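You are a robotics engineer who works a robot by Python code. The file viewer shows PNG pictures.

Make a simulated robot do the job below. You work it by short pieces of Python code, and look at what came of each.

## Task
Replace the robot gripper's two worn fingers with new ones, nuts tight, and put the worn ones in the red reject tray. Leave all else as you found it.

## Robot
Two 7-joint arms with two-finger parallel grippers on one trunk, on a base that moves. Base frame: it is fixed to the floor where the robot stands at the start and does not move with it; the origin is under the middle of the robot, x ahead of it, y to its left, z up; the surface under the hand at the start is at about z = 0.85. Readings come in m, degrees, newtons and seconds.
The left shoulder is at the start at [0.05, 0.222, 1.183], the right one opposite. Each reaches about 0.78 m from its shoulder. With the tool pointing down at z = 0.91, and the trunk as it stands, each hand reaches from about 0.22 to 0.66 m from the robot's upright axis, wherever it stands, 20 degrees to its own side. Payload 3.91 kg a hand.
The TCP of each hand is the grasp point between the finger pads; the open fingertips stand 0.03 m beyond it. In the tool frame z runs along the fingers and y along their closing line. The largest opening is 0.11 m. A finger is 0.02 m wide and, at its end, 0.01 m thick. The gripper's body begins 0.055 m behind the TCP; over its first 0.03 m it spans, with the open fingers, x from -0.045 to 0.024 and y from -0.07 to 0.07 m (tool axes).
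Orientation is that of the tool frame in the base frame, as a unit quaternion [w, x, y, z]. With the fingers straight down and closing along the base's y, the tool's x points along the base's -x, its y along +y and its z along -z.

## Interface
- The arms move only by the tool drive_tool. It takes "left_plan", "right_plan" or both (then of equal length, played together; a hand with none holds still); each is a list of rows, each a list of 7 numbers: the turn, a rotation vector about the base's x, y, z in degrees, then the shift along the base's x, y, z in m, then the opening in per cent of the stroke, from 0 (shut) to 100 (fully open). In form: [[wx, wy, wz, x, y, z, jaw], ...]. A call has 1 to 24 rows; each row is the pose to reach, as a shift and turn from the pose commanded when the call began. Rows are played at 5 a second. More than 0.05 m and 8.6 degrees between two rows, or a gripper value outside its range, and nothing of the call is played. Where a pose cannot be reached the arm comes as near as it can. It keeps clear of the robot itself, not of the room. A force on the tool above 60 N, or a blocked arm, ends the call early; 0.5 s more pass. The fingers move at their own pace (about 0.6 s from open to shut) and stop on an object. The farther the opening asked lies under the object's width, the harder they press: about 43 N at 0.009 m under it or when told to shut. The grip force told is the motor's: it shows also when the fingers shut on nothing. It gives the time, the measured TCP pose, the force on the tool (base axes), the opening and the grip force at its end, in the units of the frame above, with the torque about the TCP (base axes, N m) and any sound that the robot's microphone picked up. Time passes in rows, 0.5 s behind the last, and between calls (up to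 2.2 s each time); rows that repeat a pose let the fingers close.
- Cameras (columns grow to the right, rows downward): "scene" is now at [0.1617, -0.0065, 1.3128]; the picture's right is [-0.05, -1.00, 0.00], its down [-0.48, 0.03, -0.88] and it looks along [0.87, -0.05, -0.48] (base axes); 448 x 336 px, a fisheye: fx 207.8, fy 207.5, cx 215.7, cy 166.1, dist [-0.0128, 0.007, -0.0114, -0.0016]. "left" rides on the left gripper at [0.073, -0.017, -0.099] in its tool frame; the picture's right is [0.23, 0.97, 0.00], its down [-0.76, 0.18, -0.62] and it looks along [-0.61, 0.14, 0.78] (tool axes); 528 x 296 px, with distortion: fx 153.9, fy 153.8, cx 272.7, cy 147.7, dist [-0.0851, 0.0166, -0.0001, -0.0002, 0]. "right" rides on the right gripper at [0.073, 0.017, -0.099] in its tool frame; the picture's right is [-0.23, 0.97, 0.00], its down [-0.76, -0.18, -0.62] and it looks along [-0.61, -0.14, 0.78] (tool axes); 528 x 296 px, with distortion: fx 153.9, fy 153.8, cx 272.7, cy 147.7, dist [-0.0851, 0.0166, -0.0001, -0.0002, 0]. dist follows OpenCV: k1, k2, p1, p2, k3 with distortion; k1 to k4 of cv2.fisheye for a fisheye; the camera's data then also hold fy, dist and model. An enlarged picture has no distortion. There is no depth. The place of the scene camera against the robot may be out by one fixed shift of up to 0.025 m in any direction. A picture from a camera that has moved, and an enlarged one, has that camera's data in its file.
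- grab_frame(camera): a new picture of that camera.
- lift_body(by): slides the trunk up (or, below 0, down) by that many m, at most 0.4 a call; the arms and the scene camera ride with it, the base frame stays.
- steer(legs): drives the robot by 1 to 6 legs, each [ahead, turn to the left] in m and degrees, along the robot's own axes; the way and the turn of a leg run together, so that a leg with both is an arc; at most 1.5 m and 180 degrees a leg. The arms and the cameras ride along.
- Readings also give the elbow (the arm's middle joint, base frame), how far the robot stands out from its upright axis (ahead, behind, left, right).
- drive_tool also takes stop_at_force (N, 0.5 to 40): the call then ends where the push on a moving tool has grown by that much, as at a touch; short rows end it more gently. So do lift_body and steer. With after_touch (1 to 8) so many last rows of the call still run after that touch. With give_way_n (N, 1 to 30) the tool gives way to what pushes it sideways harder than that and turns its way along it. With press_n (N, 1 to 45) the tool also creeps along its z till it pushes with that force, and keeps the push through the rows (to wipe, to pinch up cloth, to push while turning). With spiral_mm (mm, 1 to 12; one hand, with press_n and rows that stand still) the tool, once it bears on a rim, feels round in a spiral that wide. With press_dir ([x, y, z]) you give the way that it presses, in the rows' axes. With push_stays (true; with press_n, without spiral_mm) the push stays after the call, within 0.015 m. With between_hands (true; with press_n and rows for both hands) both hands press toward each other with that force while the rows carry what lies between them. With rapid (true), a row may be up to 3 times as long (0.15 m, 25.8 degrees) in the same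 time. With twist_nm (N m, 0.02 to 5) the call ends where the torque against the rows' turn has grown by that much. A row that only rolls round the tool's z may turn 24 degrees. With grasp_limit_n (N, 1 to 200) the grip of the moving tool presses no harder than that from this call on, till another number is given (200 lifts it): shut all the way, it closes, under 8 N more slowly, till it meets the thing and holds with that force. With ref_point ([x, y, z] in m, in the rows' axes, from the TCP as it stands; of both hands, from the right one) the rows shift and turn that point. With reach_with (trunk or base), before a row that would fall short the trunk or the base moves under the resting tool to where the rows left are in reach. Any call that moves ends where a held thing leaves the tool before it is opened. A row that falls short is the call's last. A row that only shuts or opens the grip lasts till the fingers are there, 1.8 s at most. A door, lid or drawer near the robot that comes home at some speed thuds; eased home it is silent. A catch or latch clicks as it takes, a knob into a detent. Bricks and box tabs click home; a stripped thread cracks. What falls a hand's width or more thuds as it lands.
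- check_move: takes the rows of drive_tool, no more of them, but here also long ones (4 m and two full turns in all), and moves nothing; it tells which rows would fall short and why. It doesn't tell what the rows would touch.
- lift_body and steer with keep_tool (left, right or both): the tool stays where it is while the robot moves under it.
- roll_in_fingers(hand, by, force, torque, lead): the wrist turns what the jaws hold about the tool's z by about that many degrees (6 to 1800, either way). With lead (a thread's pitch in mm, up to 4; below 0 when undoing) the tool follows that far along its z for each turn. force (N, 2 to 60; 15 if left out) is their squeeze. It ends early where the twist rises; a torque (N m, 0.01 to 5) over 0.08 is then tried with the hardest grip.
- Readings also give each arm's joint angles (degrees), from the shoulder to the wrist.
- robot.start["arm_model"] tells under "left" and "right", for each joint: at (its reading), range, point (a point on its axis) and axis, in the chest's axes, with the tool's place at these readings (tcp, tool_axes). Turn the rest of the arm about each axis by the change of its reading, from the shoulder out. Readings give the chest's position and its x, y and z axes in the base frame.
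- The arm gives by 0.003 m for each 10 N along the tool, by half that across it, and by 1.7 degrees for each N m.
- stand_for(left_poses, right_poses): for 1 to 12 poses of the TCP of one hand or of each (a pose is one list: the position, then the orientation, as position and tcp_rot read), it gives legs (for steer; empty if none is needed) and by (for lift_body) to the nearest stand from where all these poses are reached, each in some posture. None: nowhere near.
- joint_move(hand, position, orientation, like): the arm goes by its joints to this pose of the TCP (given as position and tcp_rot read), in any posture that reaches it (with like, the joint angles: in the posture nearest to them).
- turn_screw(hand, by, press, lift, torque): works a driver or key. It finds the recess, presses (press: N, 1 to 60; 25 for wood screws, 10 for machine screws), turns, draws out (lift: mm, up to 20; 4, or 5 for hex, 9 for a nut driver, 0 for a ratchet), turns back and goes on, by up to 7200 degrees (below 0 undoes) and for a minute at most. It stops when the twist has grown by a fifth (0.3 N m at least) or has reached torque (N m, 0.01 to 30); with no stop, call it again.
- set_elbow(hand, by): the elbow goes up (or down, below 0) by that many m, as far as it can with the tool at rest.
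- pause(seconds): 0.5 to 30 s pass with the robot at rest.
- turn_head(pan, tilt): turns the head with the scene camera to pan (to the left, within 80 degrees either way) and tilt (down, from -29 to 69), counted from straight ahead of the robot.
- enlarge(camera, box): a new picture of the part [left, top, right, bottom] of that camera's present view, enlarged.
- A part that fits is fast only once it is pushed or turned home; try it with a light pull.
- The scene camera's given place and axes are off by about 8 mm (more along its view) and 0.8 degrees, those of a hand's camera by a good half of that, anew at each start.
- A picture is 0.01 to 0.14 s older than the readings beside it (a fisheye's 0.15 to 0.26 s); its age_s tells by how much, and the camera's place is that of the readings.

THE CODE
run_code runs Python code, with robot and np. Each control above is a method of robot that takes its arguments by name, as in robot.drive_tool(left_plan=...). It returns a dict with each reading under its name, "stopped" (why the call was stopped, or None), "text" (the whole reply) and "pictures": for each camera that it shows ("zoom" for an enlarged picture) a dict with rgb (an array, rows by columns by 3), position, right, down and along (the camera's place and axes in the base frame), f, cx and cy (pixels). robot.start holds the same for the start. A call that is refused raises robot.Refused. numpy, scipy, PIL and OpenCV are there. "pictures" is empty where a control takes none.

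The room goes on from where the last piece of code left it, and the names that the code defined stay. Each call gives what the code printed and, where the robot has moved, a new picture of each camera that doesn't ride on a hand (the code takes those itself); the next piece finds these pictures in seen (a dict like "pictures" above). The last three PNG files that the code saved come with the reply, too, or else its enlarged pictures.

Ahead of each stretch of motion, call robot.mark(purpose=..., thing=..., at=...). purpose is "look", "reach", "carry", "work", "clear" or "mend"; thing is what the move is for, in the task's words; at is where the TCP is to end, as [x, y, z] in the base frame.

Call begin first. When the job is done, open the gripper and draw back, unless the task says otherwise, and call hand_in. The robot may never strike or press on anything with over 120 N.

Request:
begin()

```text
The code runs in /workdir/runs/start0.
t: 0.0
left_position: [0.3619, 0.178, 1.1485]
left_tcp_rot: [-0.001, 0.0, 1.0, 0.0]
left_ft_force: [0.3, -0.5, 0.5]
left_ft_torque: [0.01, 0.0, -0.03]
left_opening: 0.1101
left_gripper_force: 0.0
left_joint angles: [101.6, 47.1, -72.0, 114.2, -70.9, 110.3, -108.0]
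left_elbow: [0.2617, 0.4272, 1.2345]
right_position: [0.3735, -0.1546, 1.1391]
right_tcp_rot: [0.0, 0.0, 1.0, 0.0]
right_ft_force: [0.4, 0.6, 0.8]
right_ft_torque: [0.01, 0.01, 0.02]
right_opening: 0.1099
right_gripper_force: 0.1
right_joint angles: [109.5, 43.8, -84.0, 112.0, -69.3, 102.3, -108.8]
right_elbow: [0.264, -0.4124, 1.2596]
trunk travel left (down, up): [-0.425, 0.057]
robot x, y, heading: [0.0012, 0.0013, 0.2]
stands out: [0.418, 0.293, 0.493, 0.475]
chest position: [0.0008, -0.0002, 1.1832]
chest axes: [[1.0, 0.0, 0.0], [0.0, 1.0, 0.0], [0.0, 0.0, 1.0]]
head pan, tilt: [-3.1, 28.9]
at 0 s; pictures: scene
```

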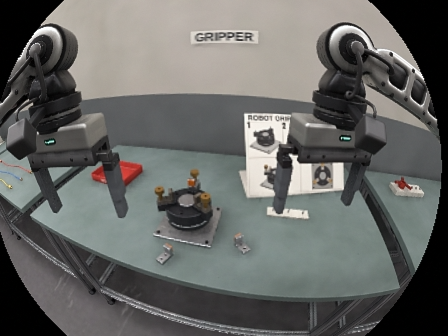

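```python
from PIL import Image
print(robot.start.keys())
p=robot.start['pictures']['scene']
print({k:v for k,v in p.items() if k!='rgb'})
def save(img,name,scale=1):
    im=Image.fromarray(img)
    if scale!=1: im=im.resize((int(im.width*scale),int(im.height*scale)),Image.LANCZOS)
    im.save(name)
r=robot.enlarge(camera='scene',box=[140,160,260,270])
z=r['pictures']['zoom'];print({k:v for k,v in z.items() if k!='rgb'}, z['rgb'].shape)
save(z['rgb'],'z1.png')
r=robot.enlarge(camera='scene',box=[235,105,355,225])
z=r['pictures']['zoom'];save(z['rgb'],'z2.png')
print(r['text'])
```

```text
dict_keys(['stopped', 'text', 't', 'left_position', 'left_tcp_rot', 'left_ft_force', 'left_ft_torque', 'left_opening', 'left_gripper_force', 'left_joint angles', 'left_elbow', 'right_position', 'right_tcp_rot', 'right_ft_force', 'right_ft_torque', 'right_opening', 'right_gripper_force', 'right_joint angles', 'right_elbow', 'trunk travel left (down, up)', 'robot x, y, heading', 'stands out', 'chest position', 'chest axes', 'head pan, tilt', 'pictures', 'arm_model'])
{'position': array([ 0.1617, -0.0065,  1.3128]), 'right': array([-0.0534, -0.9986,  0.    ]), 'down': array([-0.4826,  0.0258, -0.8755]), 'along': array([ 0.8742, -0.0468, -0.4833]), 'f': 207.8, 'cx': 215.7, 'cy': 166.1, 'fy': 207.5, 'dist': array([-0.0128,  0.007 , -0.0114, -0.0016]), 'model': 'fisheye', 'age_s': 0.215}
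{'position': array([ 0.1617, -0.0065,  1.3128]), 'right': array([-0.0534, -0.9986,  0.    ]), 'down': array([-0.4826,  0.0258, -0.8755]), 'along': array([ 0.8742, -0.0468, -0.4833]), 'f': 678.6, 'cx': 286.1, 'cy': 37.6, 'age_s': 0.215} (448, 448, 3)
2.92 times; it has an f, cx and cy of its own
at 0 s; pictures: z1.png, z2.png
```

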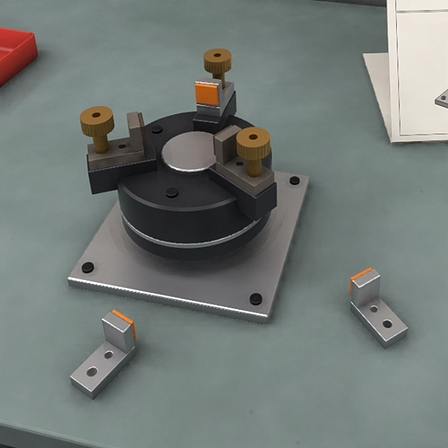

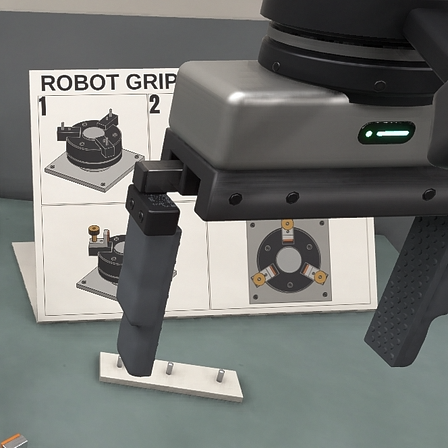

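```python
r=robot.enlarge(camera='scene',box=[150,165,220,235]); save(r['pictures']['zoom']['rgb'],'z1.png',2)
r=robot.grab_frame(camera='left'); print(r['text']); save(r['pictures']['left']['rgb'],'z2.png',2); L0=r['pictures']['left']
r=robot.grab_frame(camera='right'); save(r['pictures']['right']['rgb'],'z3.png',2); R0=r['pictures']['right']
for p in (L0,R0): print({k:v for k,v in p.items() if k!='rgb'})
print(robot.start['arm_model'])
```

```text
taken
{'position': array([0.2886, 0.161 , 1.2463]), 'right': array([-2.291e-01,  9.734e-01, -9.000e-04]), 'down': array([0.7614, 0.1799, 0.6228]), 'along': array([ 0.6064,  0.1419, -0.7824]), 'f': 153.9, 'cx': 272.7, 'cy': 147.7, 'fy': 153.8, 'dist': array([-0.0851,  0.0166, -0.0001, -0.0002,  0.    ]), 'model': 'radial', 'age_s': 0.038}
{'position': array([ 0.2994, -0.1379,  1.2387]), 'right': array([ 0.2275,  0.9737, -0.001 ]), 'down': array([ 0.7621, -0.1774,  0.6227]), 'along': array([ 0.6062, -0.1425, -0.7825]), 'f': 153.9, 'cx': 272.7, 'cy': 147.7, 'fy': 153.8, 'dist': array([-0.0851,  0.0166, -0.0001, -0.0002,  0.    ]), 'model': 'radial', 'age_s': 0.025}
{'left': {'at': [101.64, 47.06, -72.01, 114.24, -70.85, 110.27, -108.03], 'range': [[-66.0, 170.0], [-23.0, 147.0], [-147.0, 147.0], [2.0, 144.0], [-164.0, 164.0], [-115.0, 115.0], [-172.0, 172.0]], 'point': [[0.05, 0.1578, 0.0], [0.05, 0.2222, 0.0], [0.1096, 0.2876, 0.0123], [0.261, 0.4271, 0.0498], [0.3051, 0.353, 0.0879], [0.3621, 0.1784, 0.156], [0.3621, 0.1784, 0.101]], 'axis': [[0.0, -1.0, 0.0], [-0.2018, 0.0, 0.9794], [-0.6673, -0.732, -0.1375], [0.4133, -0.2104, -0.886], [-0.2911, 0.8914, -0.3474], [0.9506, 0.3103, -0.0004], [0.0001, 0.0012, 1.0]], 'slides': [False, False, False, False, False, False, False], 'tcp': [0.3621, 0.1782, -0.034], 'tool_axes': [[-1.0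, -0.0007, 0.0001], [-0.0007, 1.0, -0.0012], [-0.0001, -0.0012, -1.0]]}, 'right': {'at': [109.48, 43.79, -84.03, 112.0, -69.26, 102.32, -108.78], 'range': [[-66.0, 170.0], [-23.0, 147.0], [-147.0, 147.0], [2.0, 144.0], [-164.0, 164.0], [-115.0, 115.0], [-172.0, 172.0]], 'point': [[0.05, -0.1578, 0.0], [0.05, -0.2222, 0.0], [0.1108, -0.284, 0.0215], [0.2648, -0.4138, 0.0782], [0.311, -0.336, 0.1048], [0.3726, -0.1549, 0.1466], [0.3726, -0.1549, 0.0916]], 'axis': [[0.0, -1.0, 0.0], [0.3334, 0.0, -0.9428], [0.6806, -0.692, 0.2407], [-0.3995, -0.0751, 0.9137], [0.3145, 0.9249, 0.2135], [-0.9468, 0.3219, 0.0002], [-0.0001, 0.0001, -1.0]], 'slides': [False, False, False, False, False, False, False], 'tcp': [0.3726, -0.1549, -0.0434], 'tool_axes': [[-1.0, 0.0, 0.0001], [0.0, 1.0, 0.0001], [-0.0001, 0.0001, -1.0]]}}
at 0 s; pictures: z1.png, z2.png, z3.png
```

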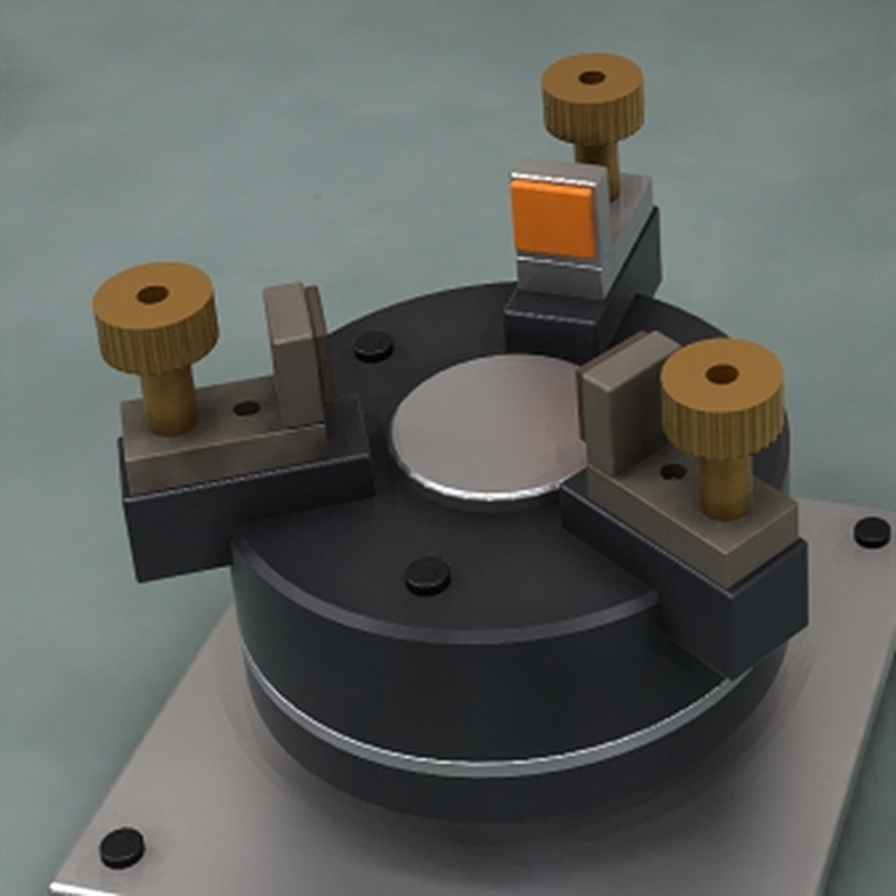

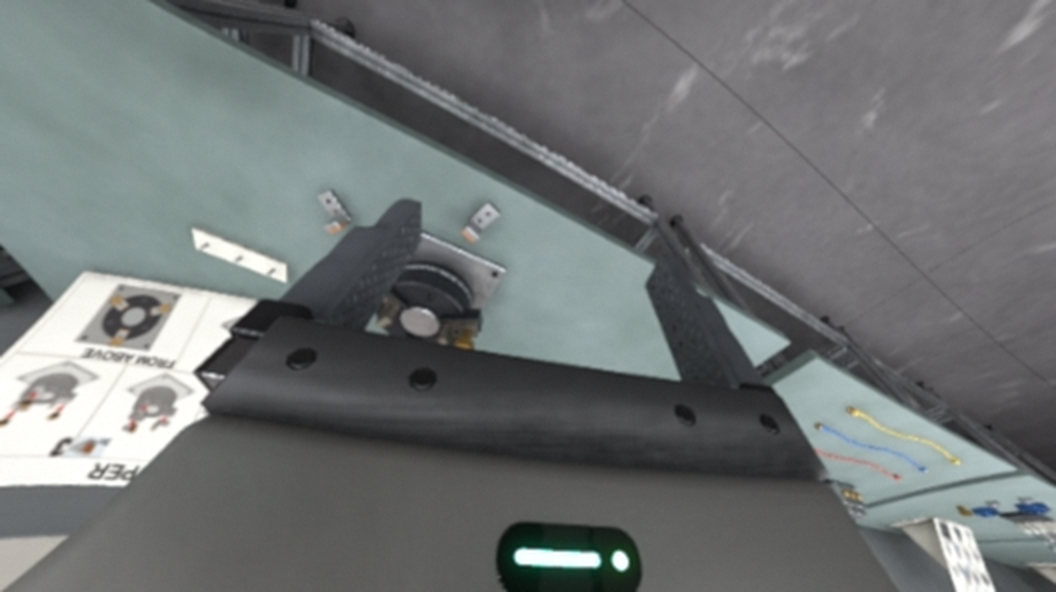

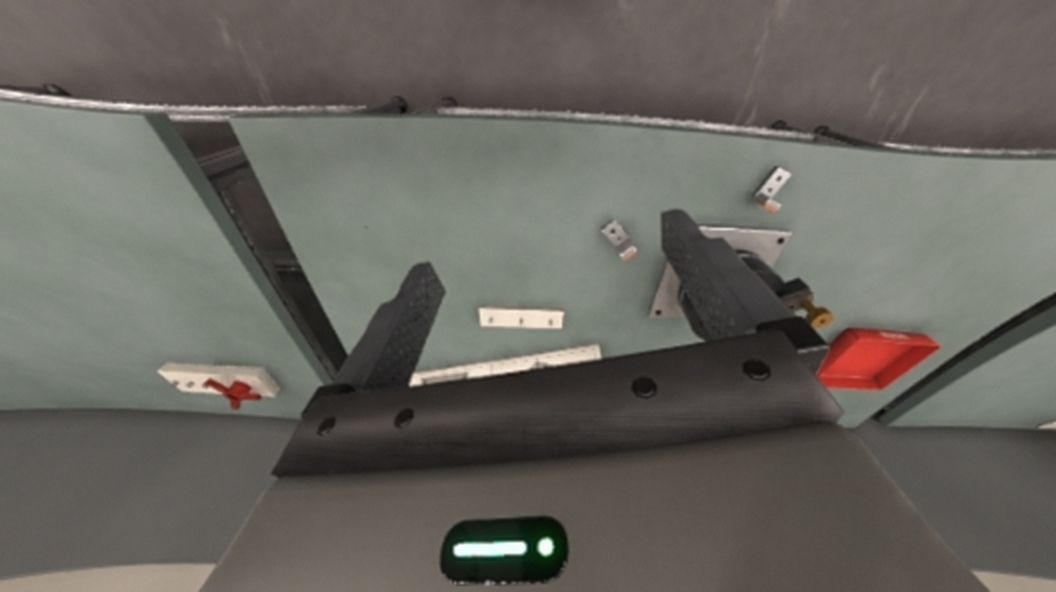

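```python
r=robot.enlarge(camera='left',box=[0,125,130,255]); save(r['pictures']['zoom']['rgb'][::-1,::-1].copy(),'z1.png',2); print(r['text'],r['pictures']['zoom']['rgb'].shape)
r=robot.enlarge(camera='scene',box=[240,110,300,170]); save(r['pictures']['zoom']['rgb'],'z2.png',2)
r=robot.enlarge(camera='scene',box=[240,150,345,225]); save(r['pictures']['zoom']['rgb'],'z3.png',2)
```

```text
2.03 times; it has an f, cx and cy of its own (296, 528, 3)
at 0 s; pictures: z1.png, z2.png, z3.png
```

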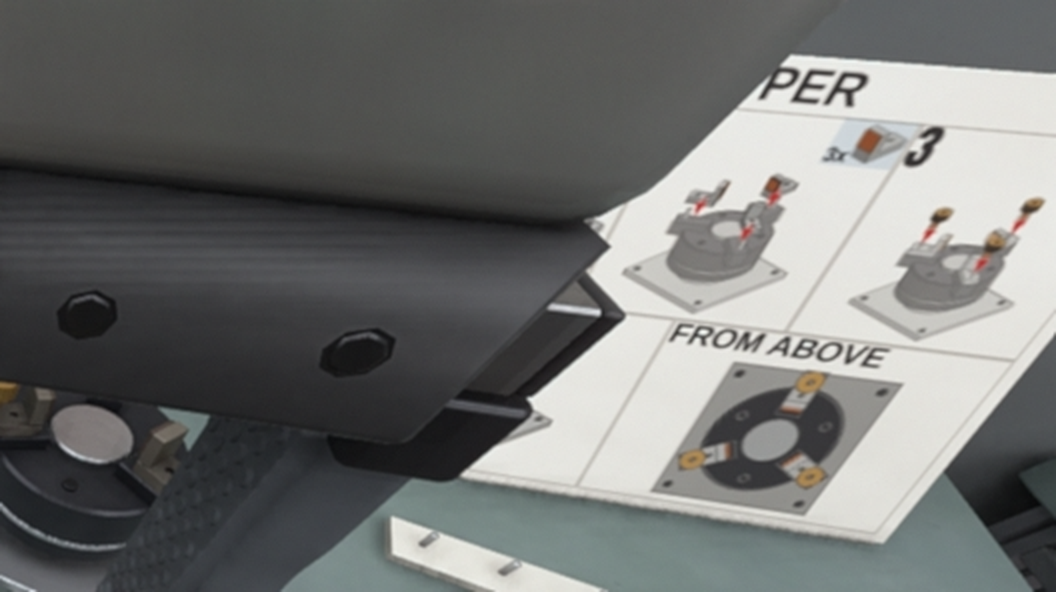

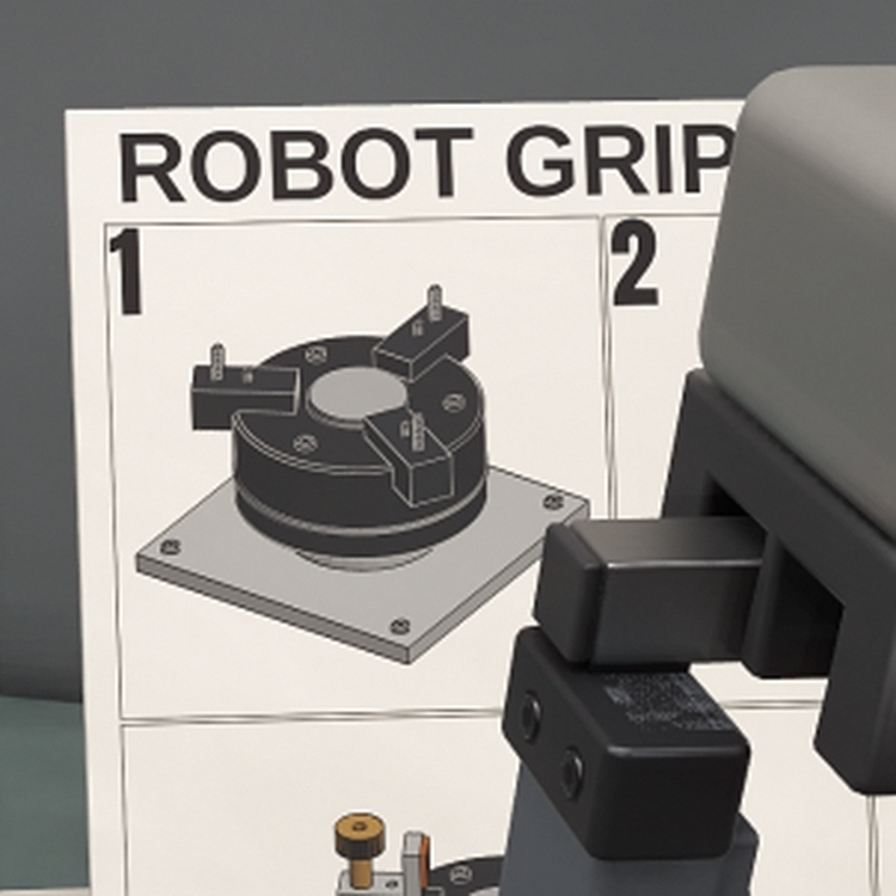

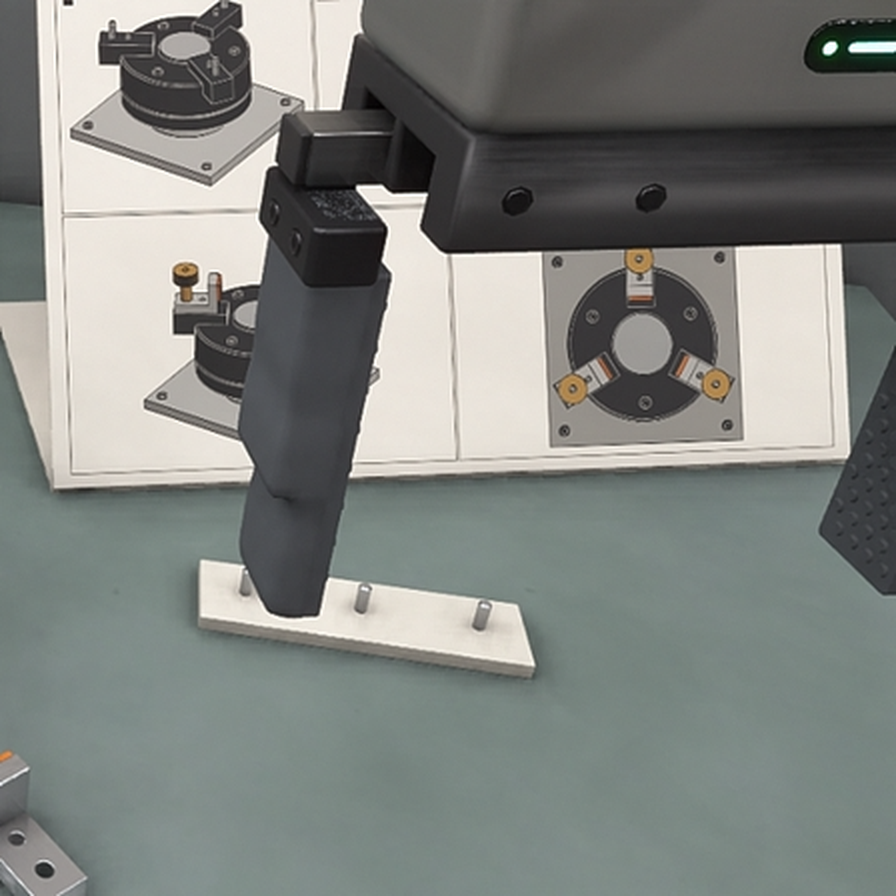

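```python
import cv2, pickle
from scipy.spatial.transform import Rotation as Rot
np.set_printoptions(precision=4,suppress=True,linewidth=150)
def ray(p,u,v):
    if 'dist' in p and p.get('model')=='fisheye':
        K=np.array([[p['f'],0,p['cx']],[0,p['fy'],p['cy']],[0,0,1]])
        x,y=cv2.fisheye.undistortPoints(np.array([[[u,v]]],float),K,np.array(p['dist'],float))[0,0]
    elif 'dist' in p:
        K=np.array([[p['f'],0,p['cx']],[0,p['fy'],p['cy']],[0,0,1]])
        x,y=cv2.undistortPointsIter(np.array([[[u,v]]],float),K,np.array(p['dist'],float),None,None,(3,100,1e-9))[0,0]
    else:
        x=(u-p['cx'])/p['f'];y=(v-p['cy'])/p['f']
    d=np.array(p['right'])*x+np.array(p['down'])*y+np.array(p['along'])
    return np.array(p['position']),d/np.linalg.norm(d)
def onz(p,u,v,z):
    o,d=ray(p,u,v); return o+d*(z-o[2])/d[2]
def tri(obs):
    A=np.zeros((3,3));b=np.zeros(3)
    for p,u,v in obs:
        o,d=ray(p,u,v);M=np.eye(3)-np.outer(d,d);A+=M;b+=M@o
    X=np.linalg.solve(A,b)
    res=[np.linalg.norm(np.cross(X-ray(p,u,v)[0],ray(p,u,v)[1])) for p,u,v in obs]
    return X,np.array(res)
def proj(p,X):
    d=np.array(X)-np.array(p['position'])
    x=d@p['right'];y=d@p['down'];z=d@p['along']
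    if 'dist' in p:
        K=np.array([[p['f'],0,p['cx']],[0,p['fy'],p['cy']],[0,0,1]])
        if p.get('model')=='fisheye':
            return cv2.fisheye.distortPoints(np.array([[[x/z,y/z]]]),K,np.array(p['dist'],float))[0,0]
        return cv2.projectPoints(np.array([[x,y,z]]),np.zeros(3),np.zeros(3),K,np.array(p['dist'],float))[0][0,0]
    return np.array([p['cx']+p['f']*x/z,p['cy']+p['f']*y/z])
def zoom(cam,box):
    return robot.enlarge(camera=cam,box=[int(round(b)) for b in box])['pictures']['zoom']
S1=zoom('scene',[140,160,260,270])
S2=zoom('scene',[150,165,220,235])
for n,(u,v,z) in dict(pl1=(69,281,.858),pl2=(268,316,.858),pl3=(309,175,.858),A=(93,372,.858),A2=(108,354,.858),B=(387,324,.858),B2=(374,309,.858)).items(): print(n,onz(S1,u,v,z))
sc=robot.start['pictures']['scene']
print('tray',onz(sc,117,175,.86),'pegs',onz(sc,288,213,.86))
R1=zoom('right',[290,70,430,180]); save(R1['rgb'],'z1.png',2)
L1=zoom('left',[150,85,270,185]); save(L1['rgb'],'z2.png',2)
save(S1['rgb'],'z3.png',2)
```

```text
pl1 [0.5714 0.1543 0.858 ]
pl2 [ 0.5275 -0.0117  0.858 ]
pl3 [ 0.6951 -0.0583  0.858 ]
A [0.4857 0.1178 0.858 ]
A2 [0.5    0.1095 0.858 ]
B [ 0.5151 -0.1048  0.858 ]
B2 [ 0.5296 -0.097   0.858 ]
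tray [0.9213 0.3995 0.86  ] pegs [ 0.6435 -0.2743  0.86  ]
at 0 s; pictures: z1.png, z2.png, z3.png
```

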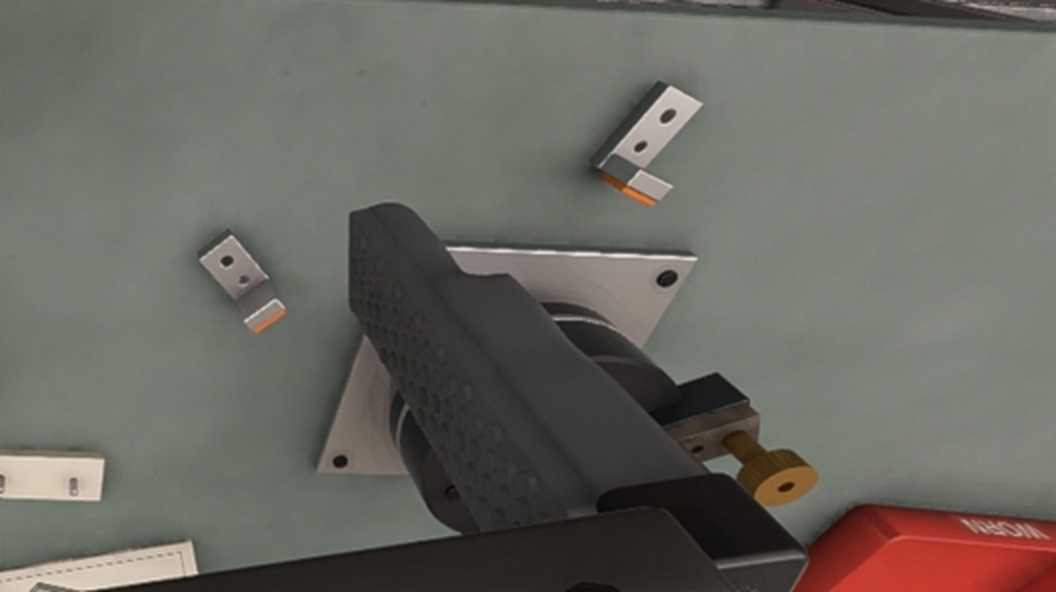

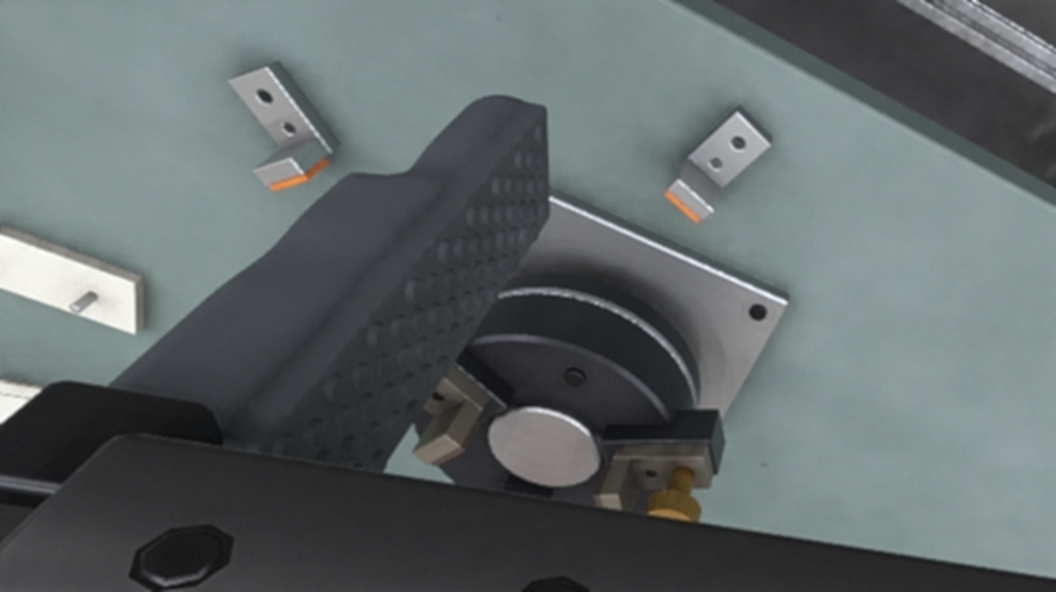

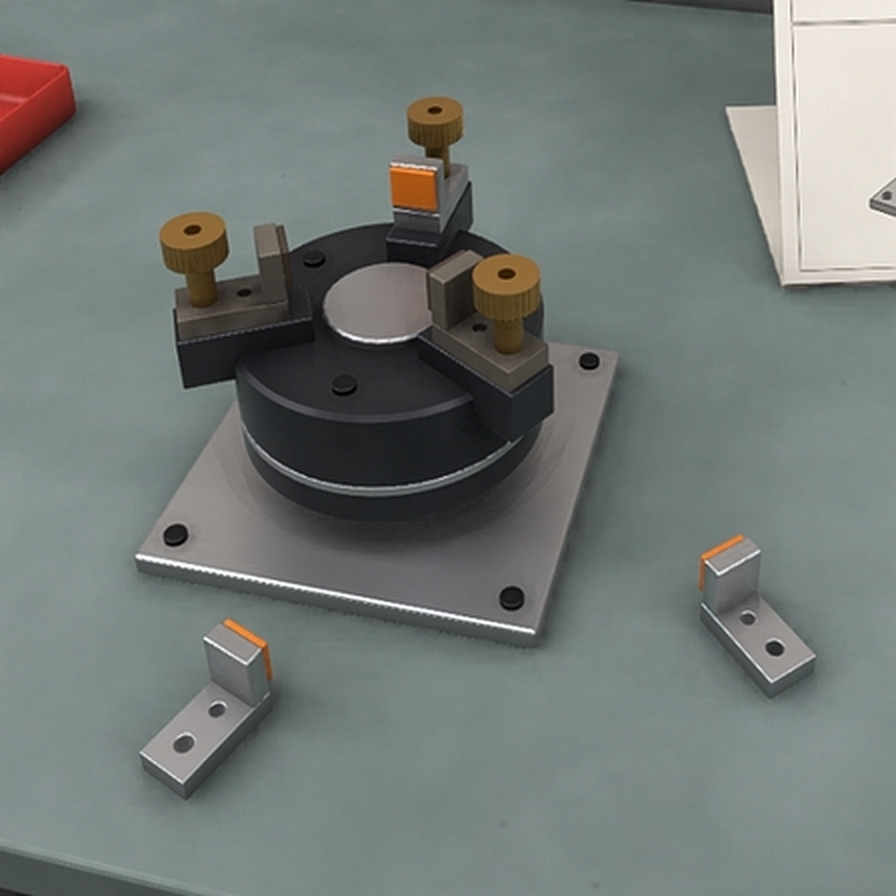

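```python
def h(p,U,V,s=2): return (p,(U+.5)/s-.5,(V+.5)/s-.5)
pts=dict(
 A_big=[h(S1,184,743),h(R1,668,116),h(L1,738,143)],
 A_small=[h(S1,217,709),h(R1,641,147),h(L1,716,162)],
 B_big=[h(S1,775,648),h(R1,227,261),h(L1,264,96)],
 B_small=[h(S1,748,618),h(R1,243,279),h(L1,289,128)],
 bolt1=[h(S1,175,533),h(R1,667,279),h(L1,758,313)],
 bolt3=[h(S1,589,359),h(R1,340,462)],
 nutL=[h(S1,192,230),h(R1,786,487)],
 dowL=[h(S1,244,293),h(R1,698,449),h(L1,651,473)],
 dowR=[h(S1,479,328),h(L1,438,397)],
 topbolt=[h(S1,344,383),h(R1,451,493),h(L1,574,378)],
)
for k,v in pts.items():
    print(k,*tri(v))
    if len(v)==3: print('   hands',*tri(v[1:]))
```

```text
A_big [0.4743 0.1204 0.864 ] [0.0075 0.0005 0.007 ]
   hands [0.4737 0.1239 0.8579] [0.0027 0.0027]
A_small [0.487  0.111  0.8642] [0.0079 0.0003 0.0076]
   hands [0.4864 0.1145 0.8579] [0.0032 0.0032]
B_big [ 0.5022 -0.0956  0.864 ] [0.0098 0.0026 0.0083]
   hands [ 0.5017 -0.0925  0.8582] [0.0033 0.0033]
B_small [ 0.516  -0.0877  0.8637] [0.01   0.0024 0.0082]
   hands [ 0.5156 -0.0847  0.8575] [0.003 0.003]
bolt1 [0.5693 0.1422 0.8653] [0.0087 0.0014 0.0075]
   hands [0.5695 0.1459 0.8582] [0.0025 0.0025]
bolt3 [ 0.639  -0.0408  0.8968] [0.0037 0.0037]
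nutL [0.5909 0.115  1.007 ] [0.0049 0.0049]
dowL [0.6044 0.1083 0.9613] [0.0096 0.0022 0.0075]
   hands [0.6041 0.1115 0.9559] [0.0023 0.0023]
dowR [0.5882 0.0105 0.9529] [0.0083 0.0083]
topbolt [0.6616 0.0502 0.8726] [0.0254 0.0358 0.0284]
   hands [0.6716 0.0373 0.8624] [0.0294 0.0294]
at 0 s; pictures: none, as the robot has not moved
```

```python
T1=zoom('scene',[80,140,160,220]); save(T1['rgb'],'z1.png',2)
T2=zoom('right',[390,140,490,210]); save(T2['rgb'],'z2.png',2)
save(sc['rgb'],'z3.png',2.5)
```

```text
at 0 s; pictures: z1.png, z2.png, z3.png
```

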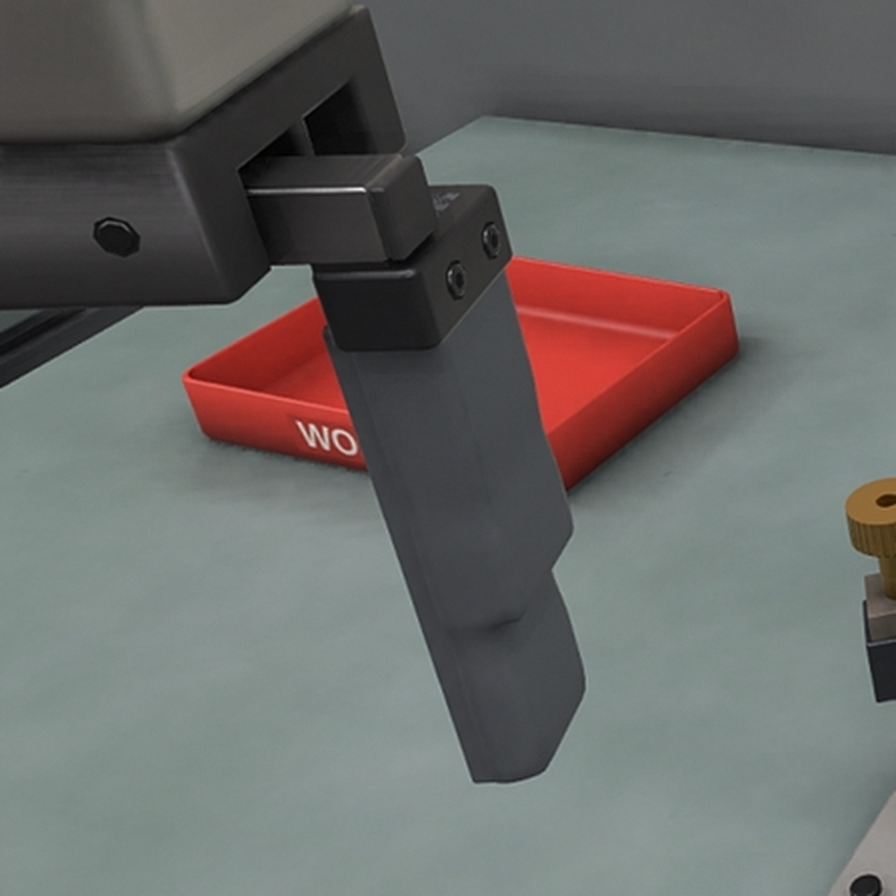

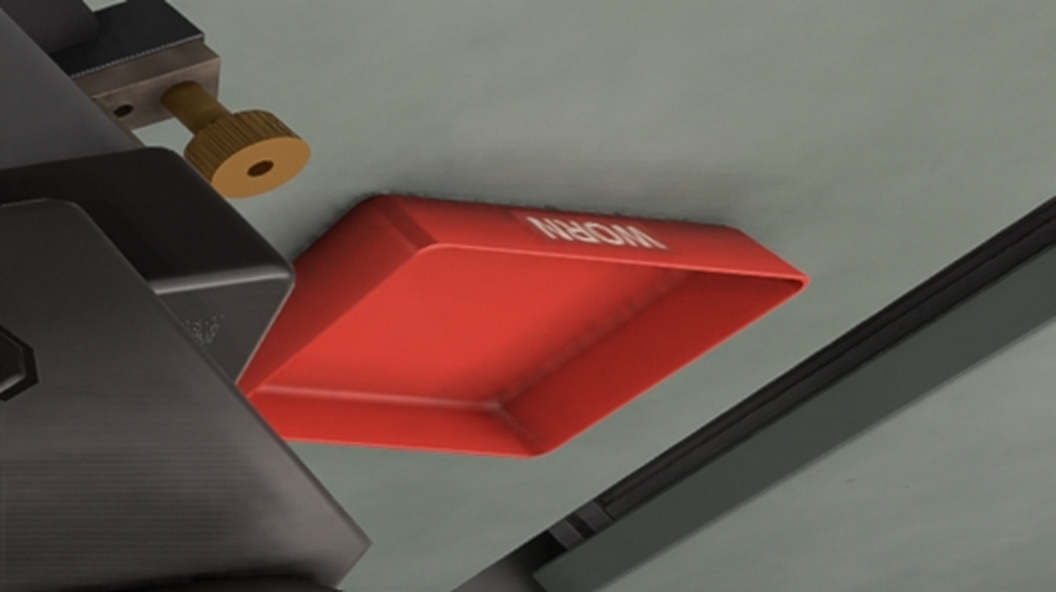

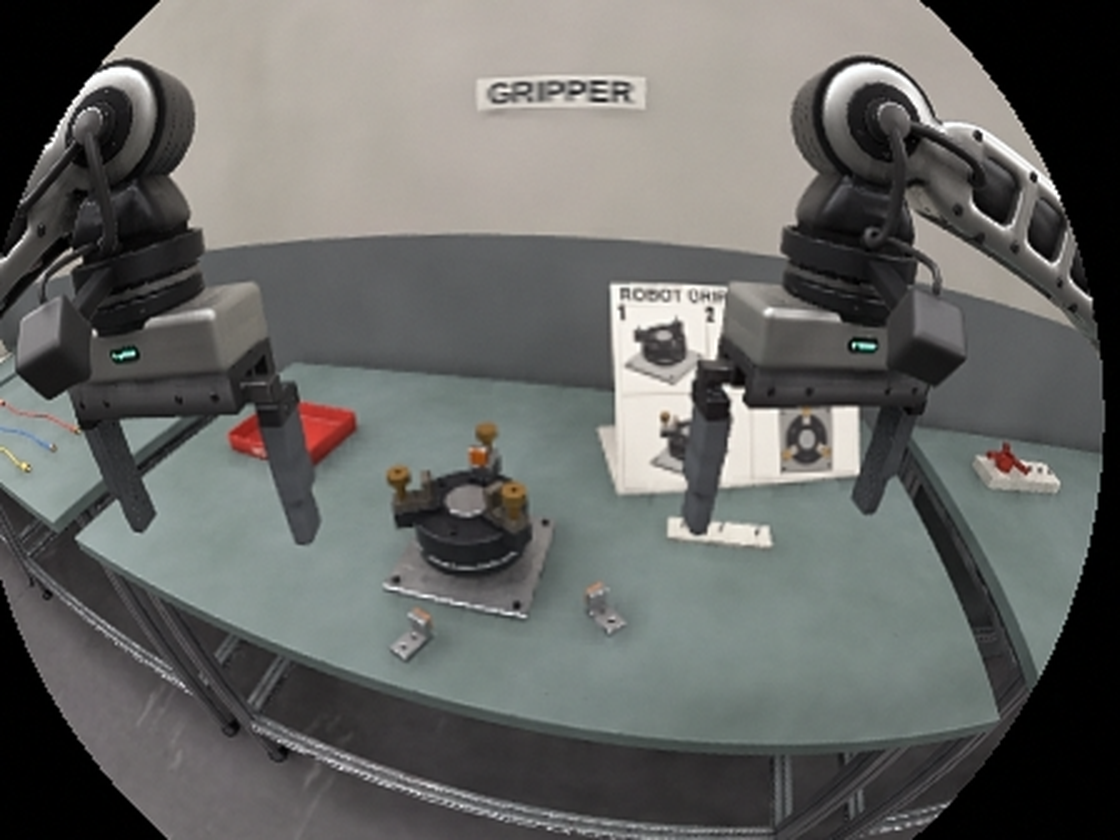

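```python
print('tray corner NL',tri([h(T1,184,377),h(T2,807,281)]))
for U,V in [(184,377),(727,291),(513,258)]: print('scene rim',onz(*h(T1,U,V),.885))
for U,V in [(807,281),(428,245),(540,456)]: print('right rim',onz(*h(T2,U,V),.885))
for U,V in [(735,228),(378,195)]: print('right bottom',onz(*h(T2,U,V),.85))
for U,V in [(77,538),(250,640),(500,712),(750,745),(997,718)]: print('edge',onz(*h(sc,U,V,2.5),.85))
for U,V in [(232,124),(500,118),(700,128),(900,148),(1050,152)]: print('edge R',onz(*h(R0,U,V,2),.85))
for U,V in [(270,725),(500,800),(780,835)]: print('shelf',onz(*h(sc,U,V,2.5),.15))
def quat(yaw,tilt=None):
    R=Rot.from_euler('z',yaw,degrees=True)*Rot.from_quat([0,1,0,0])
    if tilt is not None: R=Rot.from_rotvec(tilt,degrees=True)*R
    x,y,z,w=R.as_quat(); return [w,x,y,z]
for lp in ([[0.85,0.36,0.91]+quat(0)],[[0.85,0.36,0.91]+quat(0),[0.5,-0.09,0.89]+quat(30),[0.6,0.12,1.0]+quat(-70)]):
    r=robot.stand_for(left_poses=lp); print(r['text'])
r=robot.stand_for(left_poses=[[0.5,-0.09,0.89]+quat(30),[0.6,0.12,1.0]+quat(-70)],right_poses=[[0.6,0.13,1.03]+quat(0),[0.56,-0.01,1.03]+quat(0)]); print(r['text'])
```

```text
tray corner NL (array([0.8628, 0.4995, 0.8959]), array([0.0063, 0.0063]))
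scene rim [0.894  0.5204 0.885 ]
scene rim [0.9675 0.2857 0.885 ]
scene rim [1.0115 0.4109 0.885 ]
right rim [0.8685 0.5088 0.885 ]
right rim [0.8022 0.3297 0.885 ]
right rim [1.0007 0.4602 0.885 ]
right bottom [0.8719 0.5146 0.85  ]
right bottom [0.8079 0.3379 0.85  ]
edge [0.6193 0.7418 0.85  ]
edge [0.4837 0.3102 0.85  ]
edge [0.4117 0.0186 0.85  ]
edge [ 0.3426 -0.2156  0.85  ]
edge [ 0.2567 -0.5347  0.85  ]
edge R [ 0.2593 -0.5145  0.85  ]
edge R [ 0.3388 -0.2007  0.85  ]
edge R [0.3983 0.0224 0.85  ]
edge R [0.4698 0.2801 0.85  ]
edge R [0.5189 0.4632 0.85  ]
shelf [0.7013 0.6411 0.15  ]
shelf [0.5504 0.0593 0.15  ]
shelf [ 0.3575 -0.5381  0.15  ]
legs: [[0.0, 53.1], [0.375, 0.0], [0.0, -83.1]]
by: -0.1
legs: [[0.0, 53.1], [0.375, 0.0], [0.0, -113.1]]
by: 0.0
legs: [[0.0, 26.6], [0.1677, 0.0], [0.0, -26.6]]
by: 0.0
at 0 s; pictures: scene
```

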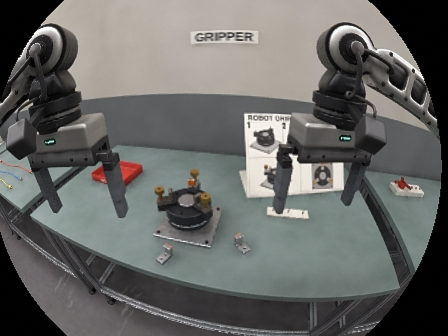

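```python
robot.mark(purpose='look',thing='room between base and bench',at=[0.3735,-0.1546,1.1391])
r=robot.turn_head(pan=0,tilt=55); print(r['text'])
sc2=robot.grab_frame(camera='scene')['pictures']['scene']; save(sc2['rgb'],'z1.png',2.5)
print({k:v for k,v in sc2.items() if k!='rgb'})
```

```text
t: 1.3
left_position: [0.362, 0.178, 1.1485]
left_tcp_rot: [-0.001, 0.0, 1.0, 0.0]
left_ft_force: [0.5, -0.1, 0.2]
left_ft_torque: [-0.01, 0.0, -0.02]
left_opening: 0.1101
left_gripper_force: 0.0
left_joint angles: [101.6, 47.1, -72.0, 114.2, -70.9, 110.3, -108.0]
left_elbow: [0.2617, 0.4272, 1.2345]
right_position: [0.3735, -0.1546, 1.1391]
right_tcp_rot: [0.0, 0.0, 1.0, 0.0]
right_ft_force: [-0.2, -0.2, 0.0]
right_ft_torque: [-0.01, 0.02, 0.01]
right_opening: 0.1099
right_gripper_force: 0.2
right_joint angles: [109.5, 43.8, -84.0, 112.0, -69.3, 102.3, -108.8]
right_elbow: [0.264, -0.4124, 1.2596]
trunk travel left (down, up): [-0.425, 0.057]
robot x, y, heading: [0.0012, 0.0013, 0.2]
stands out: [0.418, 0.293, 0.493, 0.475]
chest position: [0.0008, -0.0002, 1.1832]
chest axes: [[1.0, 0.0, 0.0], [0.0, 1.0, 0.0], [0.0, 0.0, 1.0]]
head pan, tilt: [0.0, 55.1]
{'position': array([0.1323, 0.0001, 1.263 ]), 'right': array([ 0.0007, -1.    ,  0.    ]), 'down': array([-0.8199, -0.0006, -0.5725]), 'along': array([ 0.5725,  0.0004, -0.8199]), 'f': 207.8, 'cx': 215.7, 'cy': 166.1, 'fy': 207.5, 'dist': array([-0.0128,  0.007 , -0.0114, -0.0016]), 'model': 'fisheye', 'age_s': 0.216}
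at 1 s; pictures: scene, z1.png
```

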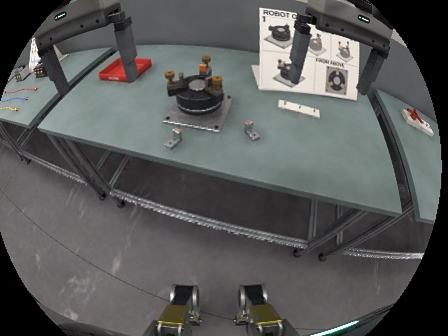

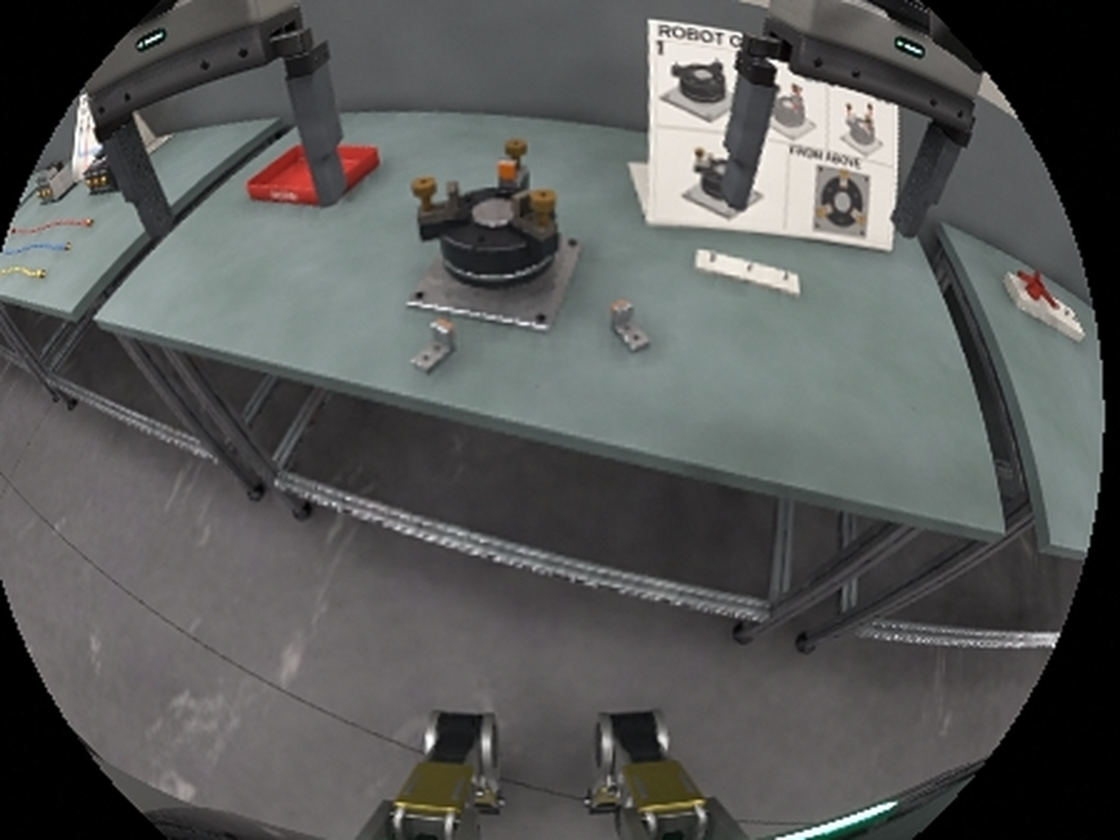

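```python
th=np.radians(-15.5); Uv=np.array([np.cos(th),np.sin(th)]); Vv=np.array([-np.sin(th),np.cos(th)])
def uv(X): return np.array([X[:2]@Uv,X[:2]@Vv,X[2]])
for U,V in [(302,515),(742,637)]: X=onz(*h(sc2,U,V,2.5),0);print('foot',X,uv(X))
for z in (0.1,0.15,0.2):
  for U,V in [(285,478),(765,607)]: X=onz(*h(sc2,U,V,2.5),z);print('rail',X,uv(X))
for U,V in [(97,320),(550,432),(1003,530)]: X=onz(*h(sc2,U,V,2.5),.85);print('edge',X,uv(X))
for z in (0.3,0.5,0.7): print('knee',onz(*h(sc2,460,712,2.5),z))
AM=robot.start['arm_model']
def fk(hand,q):
    m=AM[hand]; R=np.eye(3); t=np.zeros(3); pts=[]
    for i in range(7):
        p=np.array(m['point'][i]);a=np.array(m['axis'][i]);a=a/np.linalg.norm(a)
        pts.append(R@p+t)
        Ri=Rot.from_rotvec(a*np.radians(q[i]-m['at'][i])).as_matrix()
        t=R@(p-Ri@p)+t; R=R@Ri
    return R@np.array(m['tcp'])+t, R@np.array(m['tool_axes']).T, pts
from scipy.optimize import least_squares
def Rtool(yaw,tilt=None):
    w,x,y,z=quat(yaw,tilt); return Rot.from_quat([x,y,z,w]).as_matrix()
def ik(hand,P,R,q0=None,w=2e-5):
    m=AM[hand]; lo=np.array(m['range'])[:,0]+2; hi=np.array(m['range'])[:,1]-2
    q0=np.clip(np.array(m['at'] if q0 is None else q0,float),lo+.1,hi-.1)
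    def f(q):
        p,Rr,_=fk(hand,q); return np.r_[p-P,0.2*Rot.from_matrix(Rr@R.T).as_rotvec(),w*(q-q0)]
    s=least_squares(f,q0,bounds=(lo,hi),max_nfev=60); return s.x,np.linalg.norm(s.fun[:6])
print(fk('left',AM['left']['at'])[:2])
S3=zoom('scene',[150,45,270,165]); save(S3['rgb'],'z1.png',2)
S4=zoom('scene',[160,50,230,120]); save(S4['rgb'],'z2.png',2)
save(zoom('scene',[255,5,365,115])['rgb'],'z3.png',2)
```

```text
foot [0.6711 0.6748 0.    ] [0.4664 0.8296 0.    ]
foot [ 0.336  -0.5075  0.    ] [ 0.4594 -0.3993  0.    ]
rail [0.7358 0.7013 0.1   ] [0.5216 0.8724 0.1   ]
rail [ 0.3873 -0.5374  0.1   ] [ 0.5168 -0.4143  0.1   ]
rail [0.7098 0.6711 0.15  ] [0.5047 0.8364 0.15  ]
rail [ 0.3763 -0.5143  0.15  ] [ 0.5001 -0.395   0.15  ]
rail [0.6839 0.641  0.2   ] [0.4877 0.8004 0.2   ]
rail [ 0.3654 -0.4912  0.2   ] [ 0.4833 -0.3756  0.2   ]
edge [0.6136 0.7312 0.85  ] [0.3959 0.8686 0.85  ]
edge [ 0.4021 -0.0092  0.85  ] [0.39   0.0986 0.85  ]
edge [ 0.2596 -0.5366  0.85  ] [ 0.3936 -0.4477  0.85  ]
knee [0.1633 0.142  0.3   ]
knee [0.1568 0.1125 0.5   ]
knee [0.1504 0.0831 0.7   ]
(array([ 0.3621,  0.1782, -0.034 ]), array([[-1.    , -0.0007, -0.0001],
       [-0.0007,  1.    , -0.0012],
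       [ 0.0001, -0.0012, -1.    ]]))
at 1 s; pictures: z1.png, z2.png, z3.png
```

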